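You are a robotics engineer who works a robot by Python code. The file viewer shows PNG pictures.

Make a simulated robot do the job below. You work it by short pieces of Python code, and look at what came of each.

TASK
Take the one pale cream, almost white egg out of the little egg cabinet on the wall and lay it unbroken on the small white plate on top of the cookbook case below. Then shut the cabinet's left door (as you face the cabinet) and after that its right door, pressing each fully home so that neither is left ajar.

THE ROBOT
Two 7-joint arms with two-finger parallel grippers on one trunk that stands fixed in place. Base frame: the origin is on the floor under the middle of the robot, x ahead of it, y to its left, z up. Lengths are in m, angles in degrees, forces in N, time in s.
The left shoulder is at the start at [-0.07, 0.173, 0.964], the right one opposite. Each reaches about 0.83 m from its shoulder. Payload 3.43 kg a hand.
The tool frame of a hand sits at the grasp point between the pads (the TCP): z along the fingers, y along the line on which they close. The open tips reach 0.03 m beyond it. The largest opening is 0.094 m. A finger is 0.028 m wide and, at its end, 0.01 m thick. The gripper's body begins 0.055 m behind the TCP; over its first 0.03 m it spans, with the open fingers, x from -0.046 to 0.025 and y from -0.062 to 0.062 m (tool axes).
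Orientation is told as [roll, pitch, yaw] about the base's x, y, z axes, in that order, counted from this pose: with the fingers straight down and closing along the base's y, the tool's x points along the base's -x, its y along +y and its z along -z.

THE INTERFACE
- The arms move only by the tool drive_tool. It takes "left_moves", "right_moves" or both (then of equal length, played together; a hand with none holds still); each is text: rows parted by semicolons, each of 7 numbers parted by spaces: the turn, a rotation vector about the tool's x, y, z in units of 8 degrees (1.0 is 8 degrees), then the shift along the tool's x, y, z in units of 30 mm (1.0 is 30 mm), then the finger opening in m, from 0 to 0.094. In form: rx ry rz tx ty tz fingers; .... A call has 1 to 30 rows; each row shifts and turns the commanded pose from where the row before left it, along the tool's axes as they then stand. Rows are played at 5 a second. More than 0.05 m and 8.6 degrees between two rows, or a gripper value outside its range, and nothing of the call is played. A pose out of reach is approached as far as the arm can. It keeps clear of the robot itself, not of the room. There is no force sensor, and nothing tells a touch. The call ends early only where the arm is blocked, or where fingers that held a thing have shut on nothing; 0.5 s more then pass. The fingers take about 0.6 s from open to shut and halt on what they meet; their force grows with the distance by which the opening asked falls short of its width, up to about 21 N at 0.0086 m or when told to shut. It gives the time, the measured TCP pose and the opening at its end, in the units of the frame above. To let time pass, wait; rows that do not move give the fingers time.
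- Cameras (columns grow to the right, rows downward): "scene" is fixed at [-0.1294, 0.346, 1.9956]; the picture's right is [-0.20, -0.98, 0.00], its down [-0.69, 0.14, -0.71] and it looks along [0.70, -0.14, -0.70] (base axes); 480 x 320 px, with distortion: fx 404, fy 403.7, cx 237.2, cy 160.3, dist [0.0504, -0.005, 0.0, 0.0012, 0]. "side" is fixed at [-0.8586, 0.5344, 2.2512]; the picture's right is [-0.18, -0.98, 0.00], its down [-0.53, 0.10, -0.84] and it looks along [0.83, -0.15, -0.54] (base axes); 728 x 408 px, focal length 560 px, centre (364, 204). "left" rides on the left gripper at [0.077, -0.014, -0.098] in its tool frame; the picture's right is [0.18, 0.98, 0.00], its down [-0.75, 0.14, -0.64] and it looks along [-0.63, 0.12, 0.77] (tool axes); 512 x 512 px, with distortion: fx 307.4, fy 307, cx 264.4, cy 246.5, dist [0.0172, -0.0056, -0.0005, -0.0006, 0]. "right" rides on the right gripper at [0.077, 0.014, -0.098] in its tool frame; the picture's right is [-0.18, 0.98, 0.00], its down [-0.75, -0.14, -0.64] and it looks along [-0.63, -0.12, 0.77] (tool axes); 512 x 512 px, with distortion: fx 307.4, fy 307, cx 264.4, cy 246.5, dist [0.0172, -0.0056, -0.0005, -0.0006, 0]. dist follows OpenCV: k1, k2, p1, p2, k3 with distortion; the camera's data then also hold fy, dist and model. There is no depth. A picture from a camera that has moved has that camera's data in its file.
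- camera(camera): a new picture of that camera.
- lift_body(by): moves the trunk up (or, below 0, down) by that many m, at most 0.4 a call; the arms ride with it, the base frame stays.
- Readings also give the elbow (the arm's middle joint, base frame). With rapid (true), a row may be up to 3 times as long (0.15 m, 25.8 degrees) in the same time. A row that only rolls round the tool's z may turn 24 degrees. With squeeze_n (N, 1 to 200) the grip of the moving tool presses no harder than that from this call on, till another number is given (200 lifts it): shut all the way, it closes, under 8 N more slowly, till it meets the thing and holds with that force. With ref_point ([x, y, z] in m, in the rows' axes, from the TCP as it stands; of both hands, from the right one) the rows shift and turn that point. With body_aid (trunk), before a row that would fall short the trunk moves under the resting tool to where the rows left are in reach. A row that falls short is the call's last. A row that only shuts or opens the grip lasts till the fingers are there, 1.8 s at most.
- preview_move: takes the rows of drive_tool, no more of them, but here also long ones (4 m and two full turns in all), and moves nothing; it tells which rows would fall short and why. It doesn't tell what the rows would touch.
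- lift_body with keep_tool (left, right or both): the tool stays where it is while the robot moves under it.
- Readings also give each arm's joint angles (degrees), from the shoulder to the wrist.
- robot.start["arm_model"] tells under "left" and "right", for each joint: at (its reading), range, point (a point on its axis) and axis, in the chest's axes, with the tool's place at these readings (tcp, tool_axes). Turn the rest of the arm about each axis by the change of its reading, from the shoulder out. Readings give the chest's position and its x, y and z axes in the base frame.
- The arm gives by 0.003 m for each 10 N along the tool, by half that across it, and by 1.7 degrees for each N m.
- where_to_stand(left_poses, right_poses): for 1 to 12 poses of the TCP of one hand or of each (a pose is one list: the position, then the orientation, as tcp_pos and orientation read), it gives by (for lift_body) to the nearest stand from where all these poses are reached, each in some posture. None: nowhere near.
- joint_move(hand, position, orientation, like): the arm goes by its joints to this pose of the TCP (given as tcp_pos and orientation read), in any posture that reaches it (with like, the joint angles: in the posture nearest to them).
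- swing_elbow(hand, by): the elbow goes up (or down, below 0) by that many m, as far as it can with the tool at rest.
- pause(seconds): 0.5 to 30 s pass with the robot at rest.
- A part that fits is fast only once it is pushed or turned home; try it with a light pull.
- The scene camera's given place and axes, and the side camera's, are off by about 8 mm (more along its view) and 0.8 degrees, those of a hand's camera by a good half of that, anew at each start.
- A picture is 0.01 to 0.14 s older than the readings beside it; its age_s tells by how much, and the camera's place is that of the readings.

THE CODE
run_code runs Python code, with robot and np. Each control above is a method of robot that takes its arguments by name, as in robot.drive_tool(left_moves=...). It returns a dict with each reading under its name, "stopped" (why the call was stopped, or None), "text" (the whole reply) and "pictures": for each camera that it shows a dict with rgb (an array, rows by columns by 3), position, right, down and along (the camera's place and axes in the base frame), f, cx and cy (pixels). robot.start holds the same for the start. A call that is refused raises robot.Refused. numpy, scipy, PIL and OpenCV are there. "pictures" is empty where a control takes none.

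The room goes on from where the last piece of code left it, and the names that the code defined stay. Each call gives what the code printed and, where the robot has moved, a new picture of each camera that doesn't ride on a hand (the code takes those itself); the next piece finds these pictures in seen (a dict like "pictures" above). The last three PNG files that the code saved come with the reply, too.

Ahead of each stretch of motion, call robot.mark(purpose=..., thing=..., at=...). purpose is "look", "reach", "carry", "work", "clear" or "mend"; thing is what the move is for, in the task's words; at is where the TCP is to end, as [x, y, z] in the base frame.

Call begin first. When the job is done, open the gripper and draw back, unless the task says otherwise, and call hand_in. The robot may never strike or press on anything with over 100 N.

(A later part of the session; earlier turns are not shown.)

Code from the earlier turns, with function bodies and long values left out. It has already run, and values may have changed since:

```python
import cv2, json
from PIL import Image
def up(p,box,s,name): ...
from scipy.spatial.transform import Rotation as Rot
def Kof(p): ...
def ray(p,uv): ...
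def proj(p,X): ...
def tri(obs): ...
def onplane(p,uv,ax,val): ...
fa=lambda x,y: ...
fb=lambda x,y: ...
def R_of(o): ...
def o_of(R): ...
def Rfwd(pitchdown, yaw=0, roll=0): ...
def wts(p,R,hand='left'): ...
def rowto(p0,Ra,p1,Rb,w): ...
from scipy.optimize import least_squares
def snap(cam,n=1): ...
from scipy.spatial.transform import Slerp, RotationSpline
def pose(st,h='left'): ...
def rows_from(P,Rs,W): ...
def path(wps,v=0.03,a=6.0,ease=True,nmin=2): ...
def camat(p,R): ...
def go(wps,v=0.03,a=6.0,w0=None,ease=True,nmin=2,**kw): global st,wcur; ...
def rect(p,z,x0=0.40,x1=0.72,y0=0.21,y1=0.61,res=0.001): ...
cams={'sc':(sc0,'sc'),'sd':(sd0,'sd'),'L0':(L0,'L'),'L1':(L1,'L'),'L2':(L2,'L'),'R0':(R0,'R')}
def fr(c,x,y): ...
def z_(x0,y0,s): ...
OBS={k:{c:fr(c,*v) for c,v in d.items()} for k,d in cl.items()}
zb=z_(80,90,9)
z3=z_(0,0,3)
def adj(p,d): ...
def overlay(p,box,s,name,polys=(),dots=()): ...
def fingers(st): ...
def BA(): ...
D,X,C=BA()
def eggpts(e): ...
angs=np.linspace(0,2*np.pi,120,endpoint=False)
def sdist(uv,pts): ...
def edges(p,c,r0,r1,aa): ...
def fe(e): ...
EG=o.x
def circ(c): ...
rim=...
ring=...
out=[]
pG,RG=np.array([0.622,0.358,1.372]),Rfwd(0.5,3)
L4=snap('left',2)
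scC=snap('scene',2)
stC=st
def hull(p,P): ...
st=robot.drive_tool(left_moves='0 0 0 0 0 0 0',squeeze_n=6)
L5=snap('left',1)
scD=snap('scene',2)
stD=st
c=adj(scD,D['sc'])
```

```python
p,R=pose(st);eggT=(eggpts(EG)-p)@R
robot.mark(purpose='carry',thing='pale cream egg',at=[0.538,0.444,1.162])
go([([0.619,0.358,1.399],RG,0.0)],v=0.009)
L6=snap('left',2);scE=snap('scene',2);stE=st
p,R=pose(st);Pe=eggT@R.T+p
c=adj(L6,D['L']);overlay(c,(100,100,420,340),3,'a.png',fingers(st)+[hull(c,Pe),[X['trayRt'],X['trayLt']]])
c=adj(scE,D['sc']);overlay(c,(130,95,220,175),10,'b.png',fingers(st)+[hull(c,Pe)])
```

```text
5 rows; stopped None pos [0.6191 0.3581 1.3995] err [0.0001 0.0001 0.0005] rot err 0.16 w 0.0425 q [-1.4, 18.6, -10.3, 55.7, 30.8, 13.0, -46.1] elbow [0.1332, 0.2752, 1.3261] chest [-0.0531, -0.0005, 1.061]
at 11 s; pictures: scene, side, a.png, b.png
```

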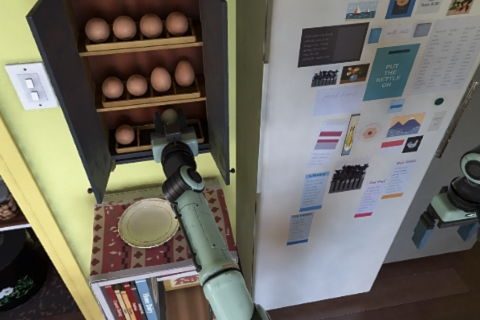

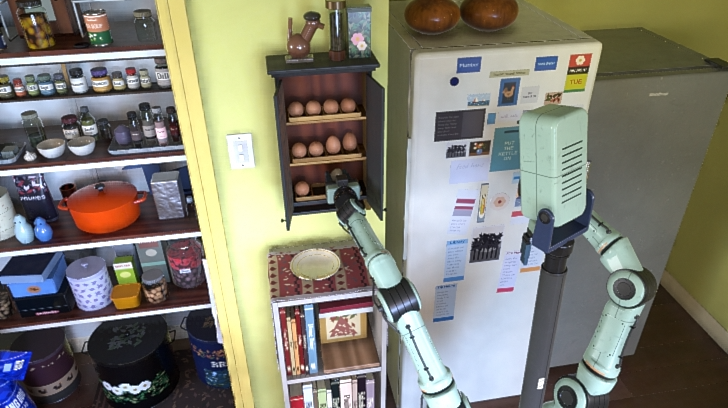

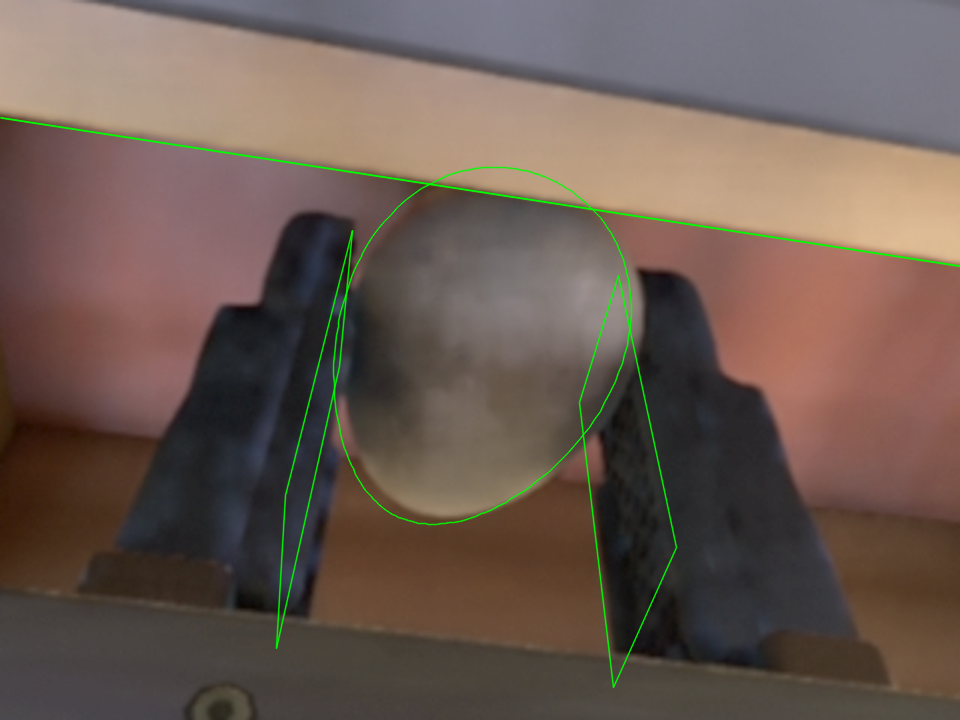

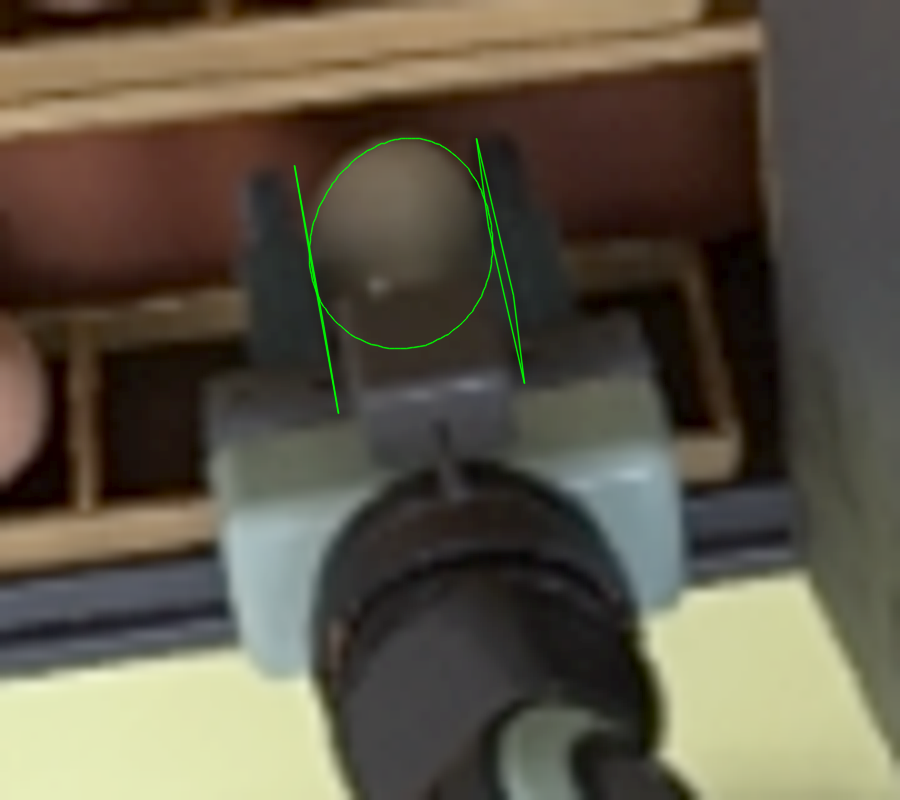

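```python
def boxpts(lo,hi,n=5): return np.stack(np.meshgrid(*[np.linspace(a,b,n) for a,b in zip(lo,hi)]),-1).reshape(-1,3)
def handpts(w):
    th=np.linspace(0,6.28,16)
    return {'fing':np.vstack([boxpts([-.014,s*w/2,-.005],[.014,s*(w/2+.01),.03]) for s in(1,-1)]+[boxpts([-.016,s*w/2,-.055],[.016,s*(w/2+.02),0.0]) for s in(1,-1)]),
    'body':boxpts([-.048,-.064,-.135],[.03,.064,-.055],9),'cam':boxpts([.055,-.037,-.125],[.102,.009,-.075]),
    'wrist':np.array([[.05*np.cos(t),.05*np.sin(t),z] for t in th for z in np.linspace(-.26,-.135,6)])}
BOX={'cab':([.586,.252,1.318],[.70,.527,1.76]),'low':([.625,.252,1.25],[.70,.527,1.32]),'case':([.41,.23,0],[.70,.60,1.117]),'plate':([.47,.368,1.11],[.633,.53,1.133]),
'Ld':([.458,.512,1.333],[.588,.545,1.74]),'Rd':([.458,.233,1.333],[.588,.268,1.74])}
def clear(PP,extra=None,boxes=None):
    out={}
    for p,R,w in zip(*PP):
        H=handpts(max(w,0.043) if extra is not None else w)
        if extra is not None: H['egg']=extra[::11]
        for hk,Q in H.items():
            Q=Q@R.T+p
            for bk in (boxes or BOX):
                lo,hi=BOX[bk]
                d=np.linalg.norm(np.maximum(0,np.maximum(lo-Q,Q-hi)),axis=1).min();out[hk,bk]=min(out.get((hk,bk),9),d)
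    return {k:round(float(v),3) for k,v in out.items() if v<0.05}
p,R=pose(st)
wps=[([0.535,0.361,1.399],Rfwd(3,5),0.),([0.505,0.385,1.335],Rfwd(24,12),0.),([0.52,0.425,1.24],Rfwd(53,20),0.),([0.535,0.443,1.185],Rfwd(63,22),0.)]
PP=path([(p,R,0.)]+wps+[([0.538,0.444,1.16],Rfwd(66,22),0.)],v=0.022,a=5)
print(clear(PP,eggT));t=robot.preview_move(left_moves=rows_from(*PP))['text'];print(t)
cl_=clear(path([(p,R,0.)]+wps,v=0.022,a=5),eggT)
if 'every row' in t and min(cl_.get((h,b),1) for h in('body','cam','wrist') for b in BOX)>0.015:
    go(wps,v=0.022,a=5)
    L7=snap('left',2);scF=snap('scene',2);sdF=snap('side',2);stF=st
    p,R=pose(st);Pe=eggT@R.T+p
    c=adj(camat(p,R),D['L']);c['rgb']=L7['rgb'];overlay(c,(0,0,512,340),3,'a.png',fingers(st)+[hull(c,Pe)]+[circ(k) for k in out])
    c=adj(scF,D['sc']);overlay(c,(90,150,230,290),7,'b.png',fingers(st)+[hull(c,Pe)])
```

```text
{('fing', 'cab'): 0.0, ('fing', 'case'): 0.01, ('fing', 'plate'): 0.0, ('fing', 'Rd'): 0.046, ('body', 'cab'): 0.018, ('body', 'low'): 0.046, ('body', 'Ld'): 0.017, ('body', 'Rd'): 0.018, ('cam', 'cab'): 0.04, ('cam', 'Rd'): 0.046, ('wrist', 'Ld'): 0.046, ('wrist', 'Rd'): 0.032, ('egg', 'cab'): 0.0, ('egg', 'low'): 0.049, ('egg', 'case'): 0.002, ('egg', 'plate'): 0.0}
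every row is in reach
19 rows; stopped None pos [0.5359 0.4425 1.1847] err [ 0.0009 -0.0005 -0.0003] rot err 0.35 w 0.0425 q [1.3, 32.8, -30.2, 37.0, 1.8, 74.3, -4.7] elbow [0.1953, 0.2845, 1.274] chest [-0.0511, 0.0005, 1.0616]
at 16 s; pictures: scene, side, a.png, b.png
```

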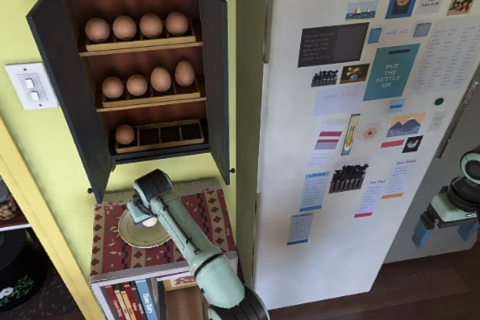

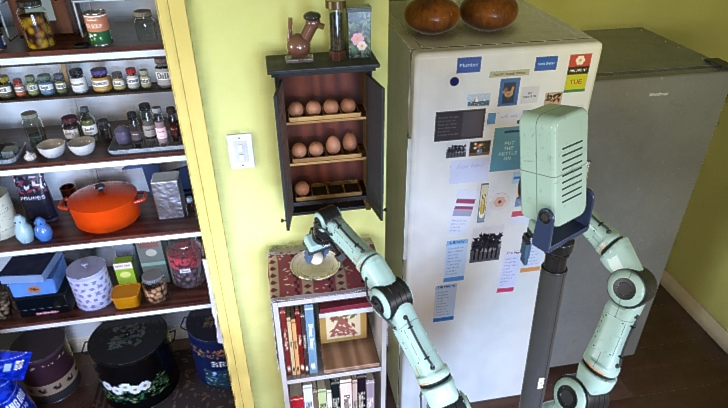

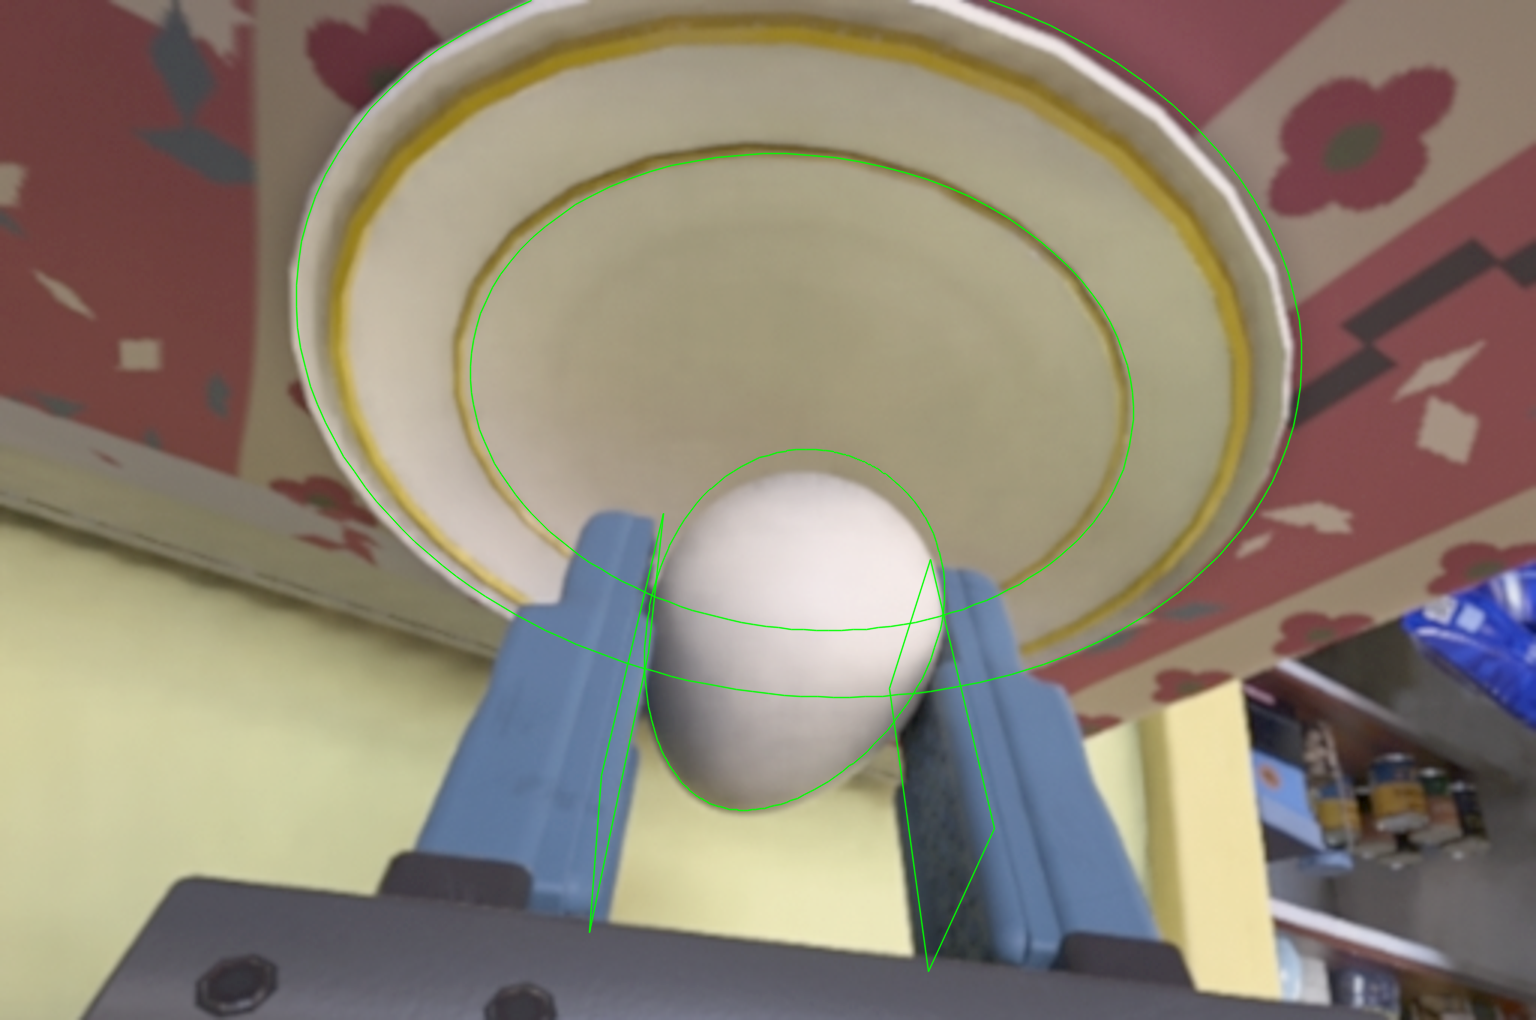

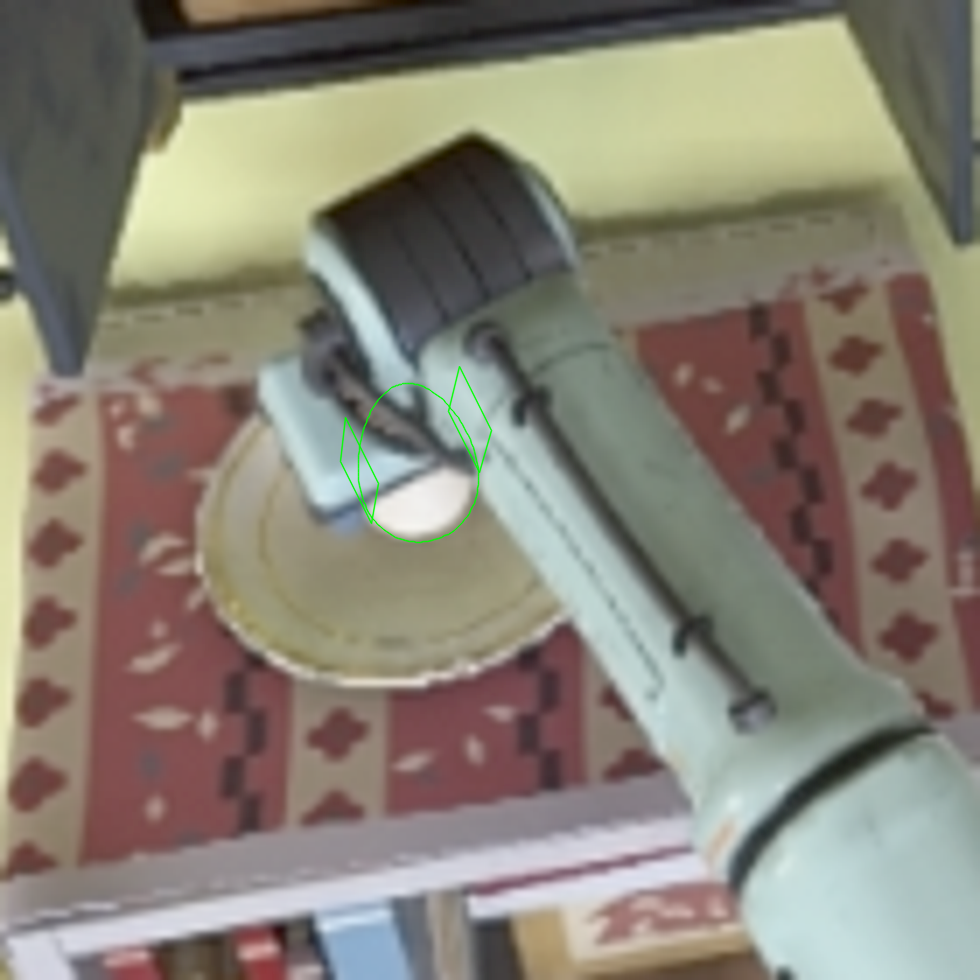

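```python
p,R=pose(stF);c=camat(p,R);c['rgb']=L7['rgb'];print(c['position']-L7['position']);c['position']=(c['position']+L7['position'])/2
cams['L7']=(c,'L')
OBS['F8']['L7']=z3(1353,146);OBS['F15']['L7']=z3(1448,431)
OBS['F16']=dict(L2=z3(1422,210),L7=z3(1439,372),L1=fr('L1',148,1099),sc=fr('sc',170,456))
OBS['F17']=dict(L2=z3(820,280),L7=z3(140,355),sc=fr('sc',545,199))
OBS['F18']=dict(L2=z3(802,263),L7=z3(65,295))
OBS['F9']['L7']=z3(1175,687);OBS['F10']['L7']=z3(1300,632)
D,X,C=BA()
rim['L7']=[z3(*q) for q in [(290,290),(312,180),(375,90),(470,22),(1060,42),(1165,115),(1245,200),(1296,350),(1270,490),(1180,592),(1080,650),(500,610),(385,520),(310,400)]]
ring['L7']=[z3(*q) for q in [(458,360),(476,290),(545,207),(660,160),(760,148),(900,168),(1020,227),(1100,310),(1127,400),(1100,495),(1030,571),(545,540),(480,455)]]
out=[]
for ob in (rim,ring):
    o=least_squares(lambda c:np.concatenate([sdist(proj(C[k],circ(c)),s) for k,s in ob.items()]),[0.55,0.44,1.13,0.07],x_scale=0.01);print(o.x,np.abs(o.fun).max());out.append(o.x)
s7=[z3(*q) for q in [(805,471),(760,478),(715,505),(680,550),(657,605),(645,680),(655,740),(680,785),(715,808),(750,812),(800,798),(850,772),(900,730),(930,675),(942,615),(930,555),(895,510),(850,480)]]
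pD,RD=pose(stD);cD=adj(camat(pD,RD),D['L'])
def fe2(e):
    P=eggpts(e[:8]);return np.r_[fe(e[:8]),sdist(proj(cD,P+e[8:]),s7)/0.7,e[8:]/0.001]
o=least_squares(fe2,np.r_[EG,0,0,0],x_scale=[.01]*5+[.3]*3+[.01]*3,loss='soft_l1');print(o.x,o.cost);EG2=o.x
eggT2=(eggpts(EG2[:8])+EG2[8:]-pD)@RD
for pd in (63,66,68):
    R=Rfwd(pd,22);E=eggT2@R.T;print(pd,E[E[:,2].argmin()],E.mean(0),(eggT@R.T)[:,2].min(),(handpts(0.043)['fing']@R.T)[:,2].min())
```

```text
[ 0.0007 -0.0011  0.0018]
cost 150.3275127970212 cloth z,tip [1.1158 0.0129 0.0276] [0.0013 0.001  0.0014]
sc [-0.2339 -0.2496 -0.5817] [-0.0023 -0.0016  0.0059]
sd [ 0.0661 -0.4008 -0.0293] [-0.0011 -0.0017 -0.0009]
L [0.1929 0.104  0.1532] [ 0.0014  0.0003 -0.0037]
R [-0.1695 -0.0445 -0.0079] [-0.0003  0.0009 -0.0003]
trayRb [0.5991 0.2872 1.3434] [0.0015 0.0009 0.0013] {'sc': (0.2, 0.2), 'sd': (0.2, -0.1), 'L2': (0.6, -0.1)}
trayRt [0.5989 0.288  1.3548] [0.0015 0.0009 0.001 ] {'sc': (-0.4, -0.1), 'sd': (-0.1, -0.4), 'L2': (1.2, -0.5), 'L3': (-0.6, 0.0)}
trayLb [0.5988 0.49   1.3427] [0.0015 0.0011 0.0015] {'sc': (-0.1, -0.1), 'sd': (0.5, -0.2)}
Rdoorbot [0.4617 0.2527 1.333 ] [0.0019 0.0007 0.0013] {'sc': (0.2, -0.1), 'sd': (0.2, 0.1), 'L2': (0.3, 0.1)}
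Ldoorbot [0.46   0.5245 1.3332] [0.002  0.001  0.0016] {'sc': (0.1, -0.0), 'sd': (0.1, 0.1)}
Lknob [0.476  0.5382 1.3599] [0.002  0.0011 0.0015] {'sc': (0.1, 0.0), 'sd': (-0.1, -0.0)}
Rknob [0.4781 0.2396 1.3598] [0.0018 0.0008 0.0012] {'sc': (-0.3, 0.0), 'sd': (-0.1, 0.1), 'L2': (-0.3, 0.0)}
sideRb [0.6409 0.2614 1.2569] [0.0057 0.0014 0.0025] {'sd': (-0.6, 0.2), 'L2': (-0.6, 0.1)}
egg [0.6378 0.3589 1.3672] [0.0071 0.001  0.0052] {'sc': (0.0, 0.0), 'sd': (-0.0, -0.0)}
brown [0.6393 0.4684 1.3621] [0.0062 0.0012 0.0046] {'sc': (0.1, 0.1), 'sd': (-0.1, -0.1)}
pink [ 0.7361 -0.3195  0.742 ] [0.0067 0.0048 0.0078] {'sc': (0.1, 0.0), 'sd': (-0.1, 0.1), 'R0': (-0.0, 0.1), 'L1': (0.0, 0.0)}
e21 [0.6401 0.4688 1.4939] [0.0068 0.0012 0.0041] {'sc': (0.0, 0.0), 'sd': (-0.0, -0.0)}
e24 [0.6694 0.3125 1.4931] [0.0105 0.0014 0.0061] {'sc': (0.1, 0.0), 'sd': (-0.1, -0.1)}
e11 [0.6376 0.4695 1.6252] [0.0076 0.0013 0.0037] {'sc': (-0.1, -0.1), 'sd': (0.1, 0.3)}
e14 [0.6422 0.3188 1.6236] [0.013  0.0015 0.0061] {'sc': (-0.0, -0.0), 'sd': (0.0, 0.1)}
swTL [0.694  0.6758 1.5355] [0.0047 0.0018 0.0027] {'sc': (-0.2, 0.1), 'sd': (0.0, -0.1)}
swBL [0.6938 0.6763 1.4225] [0.0047 0.0018 0.0032] {'sc': (0.3, -0.0), 'sd': (-0.1, -0.1)}
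Ldoortop [0.46  0.524 1.736] [0.0022 0.0011 0.0015] {'sc': (0.1, 0.1), 'sd': (-0.4, -0.2)}
trayLt [0.5989 0.4894 1.3547] [0.0014 0.0011 0.0011] {'sc': (-0.2, -0.1), 'sd': (0.6, -0.6), 'L3': (0.4, -0.1)}
tips [ 0.7318  0.0868  0.6033 -0.4058 -0.453  -0.3632 -0.6392  0.1289 -1.4014] [array([ 0.0817, -0.2482]), array([-0.27  ,  0.1915]), array([0.0574, 0.3263]), array([0.3118, 0.2043])]
[0.5529 0.4488 1.1315 0.0811] 2.13034675555798
[0.5525 0.4487 1.1249 0.058 ] 1.5324767107834987
[ 0.6357  0.3577  1.37    0.0279  0.0206  0.1732  0.2772 -0.1163 -0.
  0.0004  0.0011] 19.914199207402145
63 [-0.0009  0.0019 -0.038 ] [ 0.0061  0.0021 -0.0134] -0.04082099849581991 -0.033086062722004685
66 [-0.0015  0.0013 -0.038 ] [ 0.0054  0.0018 -0.0137] -0.04073211257040766 -0.03310067673233923
68 [-0.0014  0.0009 -0.0379] [ 0.005   0.0016 -0.0139] -0.04064316434160684 -0.03306000794482639
at 16 s; pictures: none, as the robot has not moved
```

```python
OBS['F9'].pop('L7');OBS['F10'].pop('L7')
import io,contextlib
b=io.StringIO()
with contextlib.redirect_stdout(b): D,X,C=BA()
print(b.getvalue()[:400])
for ob in (rim,ring):
    o=least_squares(lambda c:np.concatenate([sdist(proj(C[k],circ(c)),s) for k,s in ob.items()]),[0.55,0.44,1.13,0.07],x_scale=0.01);print(o.x,np.abs(o.fun).max())
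zt=1.159+np.clip(o.x[2]-1.1249,-0.002,0.002)
pP,RP=np.array([0.542,0.444,zt]),Rfwd(65,22)
robot.mark(purpose='carry',thing='pale cream egg',at=list(pP))
p,R=pose(st)
u=np.array([0,0.18,0.45,0.68,0.83,0.93,1.0])
PP=(p+u[:,None]*(pP-p),Slerp([0,1],Rot.from_matrix([R,RP]))(u).as_matrix(),0*u)
st=robot.drive_tool(left_moves=rows_from(*PP));print(st['text'])
L8=snap('left',2);stP=st
p,R=pose(st);Pe=eggT2@R.T+p
c=adj(camat(p,R),D['L']);c['rgb']=L8['rgb'];overlay(c,(0,0,512,340),3,'a.png',[hull(c,Pe)]+[circ(k) for k in out])
a=np.hstack([L7['rgb'][130:300,170:360],L8['rgb'][130:300,170:360]]);Image.fromarray(a).resize((a.shape[1]*4,a.shape[0]*4),Image.BICUBIC).save('b.png')
```

```text
cost 22.24232957683226 cloth z,tip [1.1159 0.0128 0.0275] [0.0013 0.001  0.0014]
sc [-0.1405 -0.2172 -0.4834] [-0.0026  0.0001  0.0057]
sd [ 0.1217 -0.3617  0.0537] [-0.0021 -0.0001 -0.0006]
L [0.2929 0.1139 0.0909] [ 0.0015  0.0008 -0.0035]
R [-0.1667 -0.0545 -0.007 ] [-0.0003  0.0009 -0.0003]
trayRb [0.5989 0.287  1.3436] [0.0015 0.0009 0.0013] {'sc': (0.2, 0.2), 'sd': (0.2, -0.1), 'L2': (0.4, -
[0.5524 0.4489 1.1316 0.0809] 2.102864224280779
[0.5521 0.4489 1.1249 0.0579] 1.3289787396089139
clock: 17.5
left_tcp_pos: [0.5419, 0.4456, 1.1594]
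left_orientation: [-0.3, -25.2, 22.0]
left_width: 0.0425
left_joint angles: [2.6, 34.6, -29.7, 38.3, 2.5, 72.8, -4.7]
left_elbow: [0.2007, 0.2836, 1.2676]
right_tcp_pos: [0.2852, -0.1732, 1.2907]
right_orientation: [0.1, -0.1, 0.1]
right_width: 0.094
right_joint angles: [-16.3, 0.2, 13.5, 75.9, -20.7, 109.3, 23.0]
right_elbow: [0.0325, -0.266, 1.3675]
left joints allow a turn about the tool's z of: [170.0, -190.0]
trunk travel left (down, up): [-0.333, 0.003]
chest position: [-0.0511, 0.0006, 1.0616]
chest axes: [[0.9974, 0.0, -0.0715], [0.0, 1.0, -0.0001], [0.0715, 0.0001, 0.9974]]
at 17 s; pictures: scene, side, a.png, b.png
```

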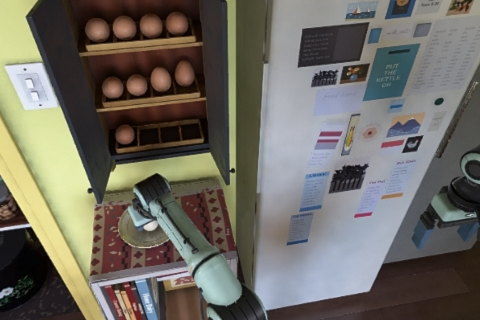

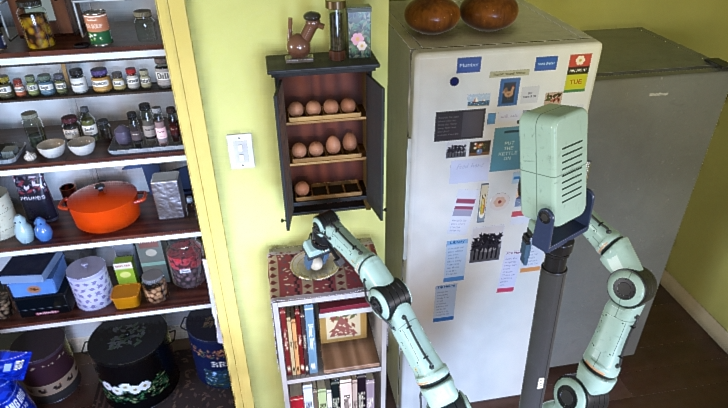

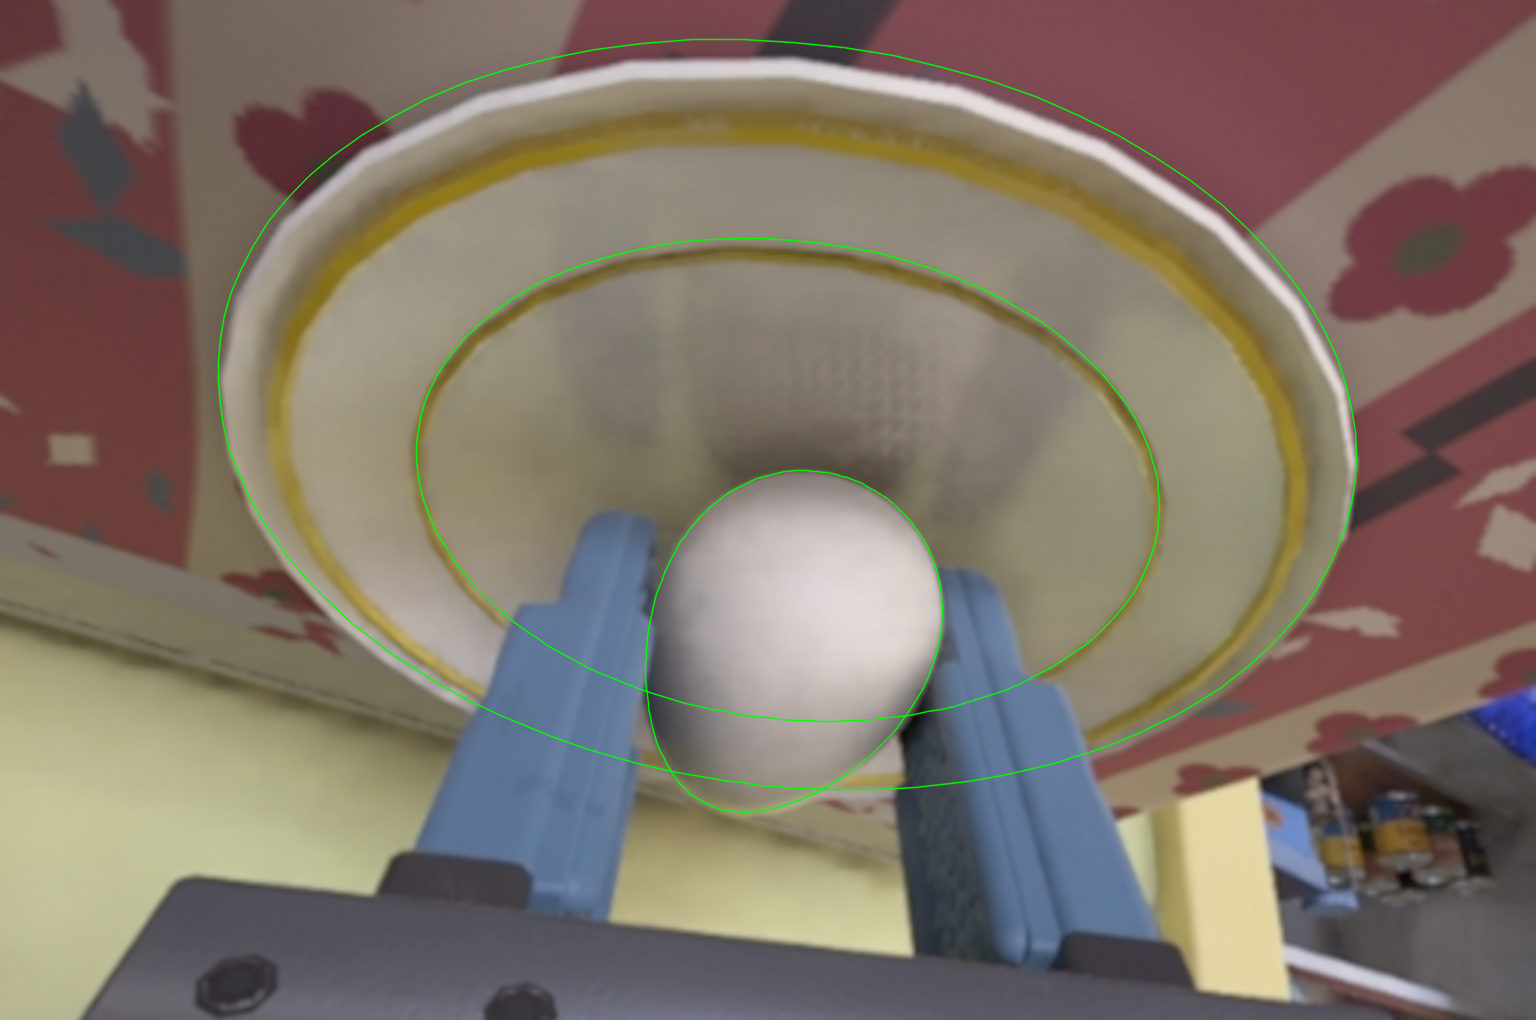

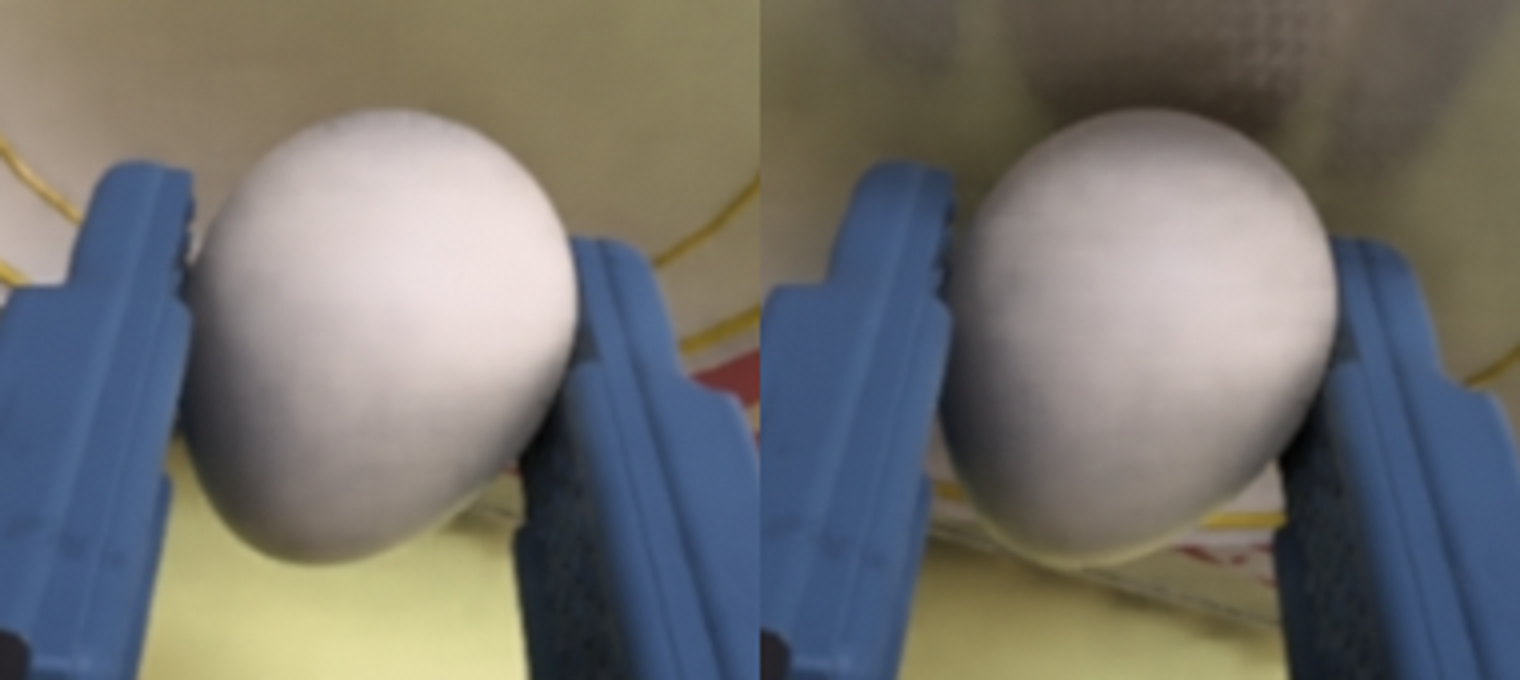

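```python
r8=[z3(*q) for q in [(420,460),(432,400),(480,337),(545,294),(640,263),(750,252),(850,263),(960,296),(1055,347),(1130,421),(1160,505),(1140,590),(1060,667),(490,607),(440,535)]]
cc=o.x.copy();p,R=pose(stP)
def f8(d):
    c=adj(camat(p+d,R),D['L']);return np.r_[sdist(proj(c,circ(cc)),r8),proj(c,X['F8'])[0]-z3(1428,250),proj(c,X['F17'])[0]-z3(71,449),proj(c,X['F15'])[0]-z3(1510,539)]
o8=least_squares(f8,np.zeros(3),x_scale=0.01,loss='soft_l1');print(o8.x,np.abs(o8.fun).max())
print('egg bottom',(eggT2@R.T+p+o8.x)[:,2].min(),'ring',cc[2])
```

```text
[-0.0007 -0.0005 -0.0013] 1.572342210694739
egg bottom 1.1201581478927367 ring 1.1249336176721676
at 17 s; pictures: none, as the robot has not moved
```

```python
robot.mark(purpose='clear',thing='pale cream egg',at=[0.505,0.432,1.225])
st=robot.drive_tool(left_moves='; '.join('0 0 0 0 0 0 %.3f'%w for w in (0.046,0.050,0.054,0.058,0.062)));wcur=0.062;print(st['text'])
La=snap('left');Lb=snap('left');Lc=snap('left')
a=np.hstack([q['rgb'][0:320,60:460] for q in (La,Lb,Lc)]);Image.fromarray(a).save('a.png')
```

```text
clock: 18.6
left_tcp_pos: [0.5419, 0.4456, 1.1593]
left_orientation: [-0.3, -25.2, 22.0]
left_width: 0.0618
left_joint angles: [2.6, 34.6, -29.6, 38.2, 2.5, 72.9, -4.7]
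left_elbow: [0.203, 0.2851, 1.2683]
right_tcp_pos: [0.2852, -0.1732, 1.2907]
right_orientation: [0.1, -0.1, 0.1]
right_width: 0.094
right_joint angles: [-16.3, 0.2, 13.5, 75.9, -20.7, 109.3, 23.0]
right_elbow: [0.0325, -0.266, 1.3675]
left joints allow a turn about the tool's z of: [170.0, -190.0]
trunk travel left (down, up): [-0.333, 0.003]
chest position: [-0.0512, 0.0005, 1.0616]
chest axes: [[0.9974, 0.0, -0.0715], [0.0, 1.0, 0.0], [0.0715, 0.0, 0.9974]]
at 19 s; pictures: scene, side, a.png
```

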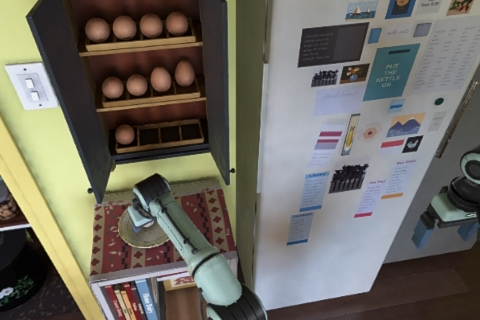

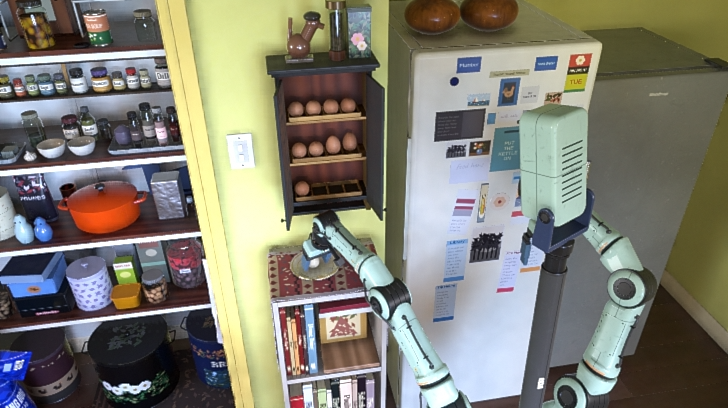

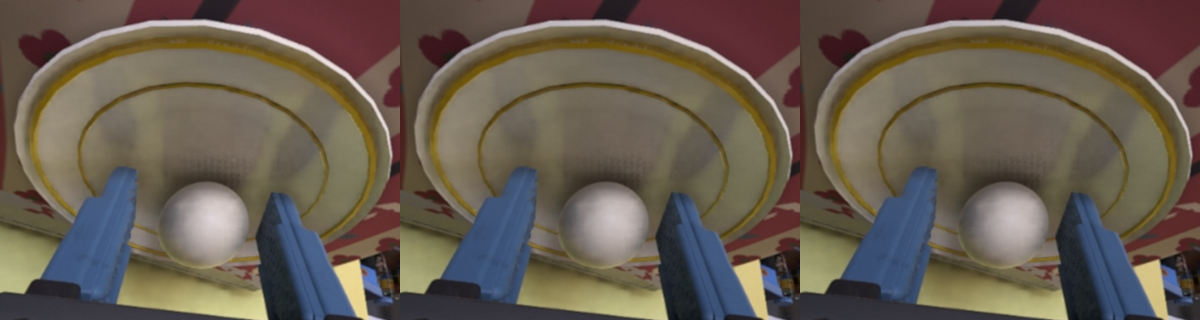

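```python
p,R=pose(stC);C4=adj(camat(p,R),D['L']);C4['rgb']=L4['rgb']
def line_xz(obs):
    def f(v):
        return [ (onplane(c,uv,0,v[0])[2]-v[1])*1000 for c,uv in obs]
    o=least_squares(f,[0.59,1.34]);return o.x,np.round(o.fun,1)
print('shelf top',line_xz([(C4,z3(90,600)),(C4,z3(1500,753)),(C['L3'],z3(435,286)),(C['L3'],z3(1392,470)),(C['sc'],zb(320,594)),(C['sc'],zb(1140,484))]))
print('shelf bot',line_xz([(C4,z3(20,452)),(C4,z3(1500,645)),(C['L3'],z3(300,181)),(C['L3'],z3(1525,432))]))
print('shelf2 bot',line_xz([(C['L3'],z3(420,848)),(C['L3'],z3(1070,903)),(C['sc'],zb(160,200)),(C['sc'],zb(1130,91))]))
for x in (0.58,0.585,0.59,0.595):
    print(x,'R inner edge',onplane(C['L3'],z3(331,400),0,x)[1],'L inner',onplane(C['L3'],z3(1440,650),0,x)[1],'R side outer/inner',onplane(C['L3'],z3(209,125),0,x)[1:],onplane(C['L3'],z3(287,140),0,x)[1])
for nm,uv in {'R in hinge':(1168,556),'R free in':(1313,856),'R free out':(1346,853),'L free in':(195,1022),'L free out':(158,1025),'L in hinge':(290,625)}.items(): print(nm,onplane(C['sc'],zb(*uv),2,1.3333))
for nm,uv in {'R free out':(497,677),'R free in':(527,681)}.items(): print(nm,onplane(C['L2'],z3(*uv),0,0.461))
print('R hinge L2',onplane(C['L2'],z3(583,820),0,0.588))
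overlay(C['sc'],(10,0,250,215),6,'a.png');overlay(C['sd'],(255,45,400,240),7,'b.png');overlay(C['L3'],(0,0,170,230),6,'c.png')
```

```text
shelf top (array([0.591 , 1.3431]), array([ 0.7,  0.2, -0.8, -0.6, -0.9,  1.4]))
shelf bot (array([0.5906, 1.3306]), array([ 0.3, -0.3,  0.1, -0.1]))
shelf2 bot (array([0.5962, 1.467 ]), array([-0.1,  0.1, -0.4,  0.4]))
0.58 R inner edge 0.27445844450094037 L inner 0.5052587250431769 R side outer/inner [0.2596 1.3256] 0.27019436548902354
0.585 R inner edge 0.27290232808433107 L inner 0.5103666459797257 R side outer/inner [0.2576 1.3256] 0.26851512971681607
0.59 R inner edge 0.27134621166772177 L inner 0.5154745669162745 R side outer/inner [0.2556 1.3257] 0.2668358939446086
0.595 R inner edge 0.26979009525111247 L inner 0.5205824878528232 R side outer/inner [0.2536 1.3257] 0.2651566581724012
R in hinge [0.574  0.2767 1.3333]
R free in [0.4618 0.2573 1.3333]
R free out [0.4612 0.2493 1.3333]
L free in [0.4599 0.5204 1.3333]
L free out [0.4606 0.5286 1.3333]
L in hinge [0.5906 0.5024 1.3333]
R free out [0.461  0.2494 1.3337]
R free in [0.461  0.2561 1.3335]
R hinge L2 [0.588  0.2773 1.3624]
at 19 s; pictures: a.png, b.png, c.png
```

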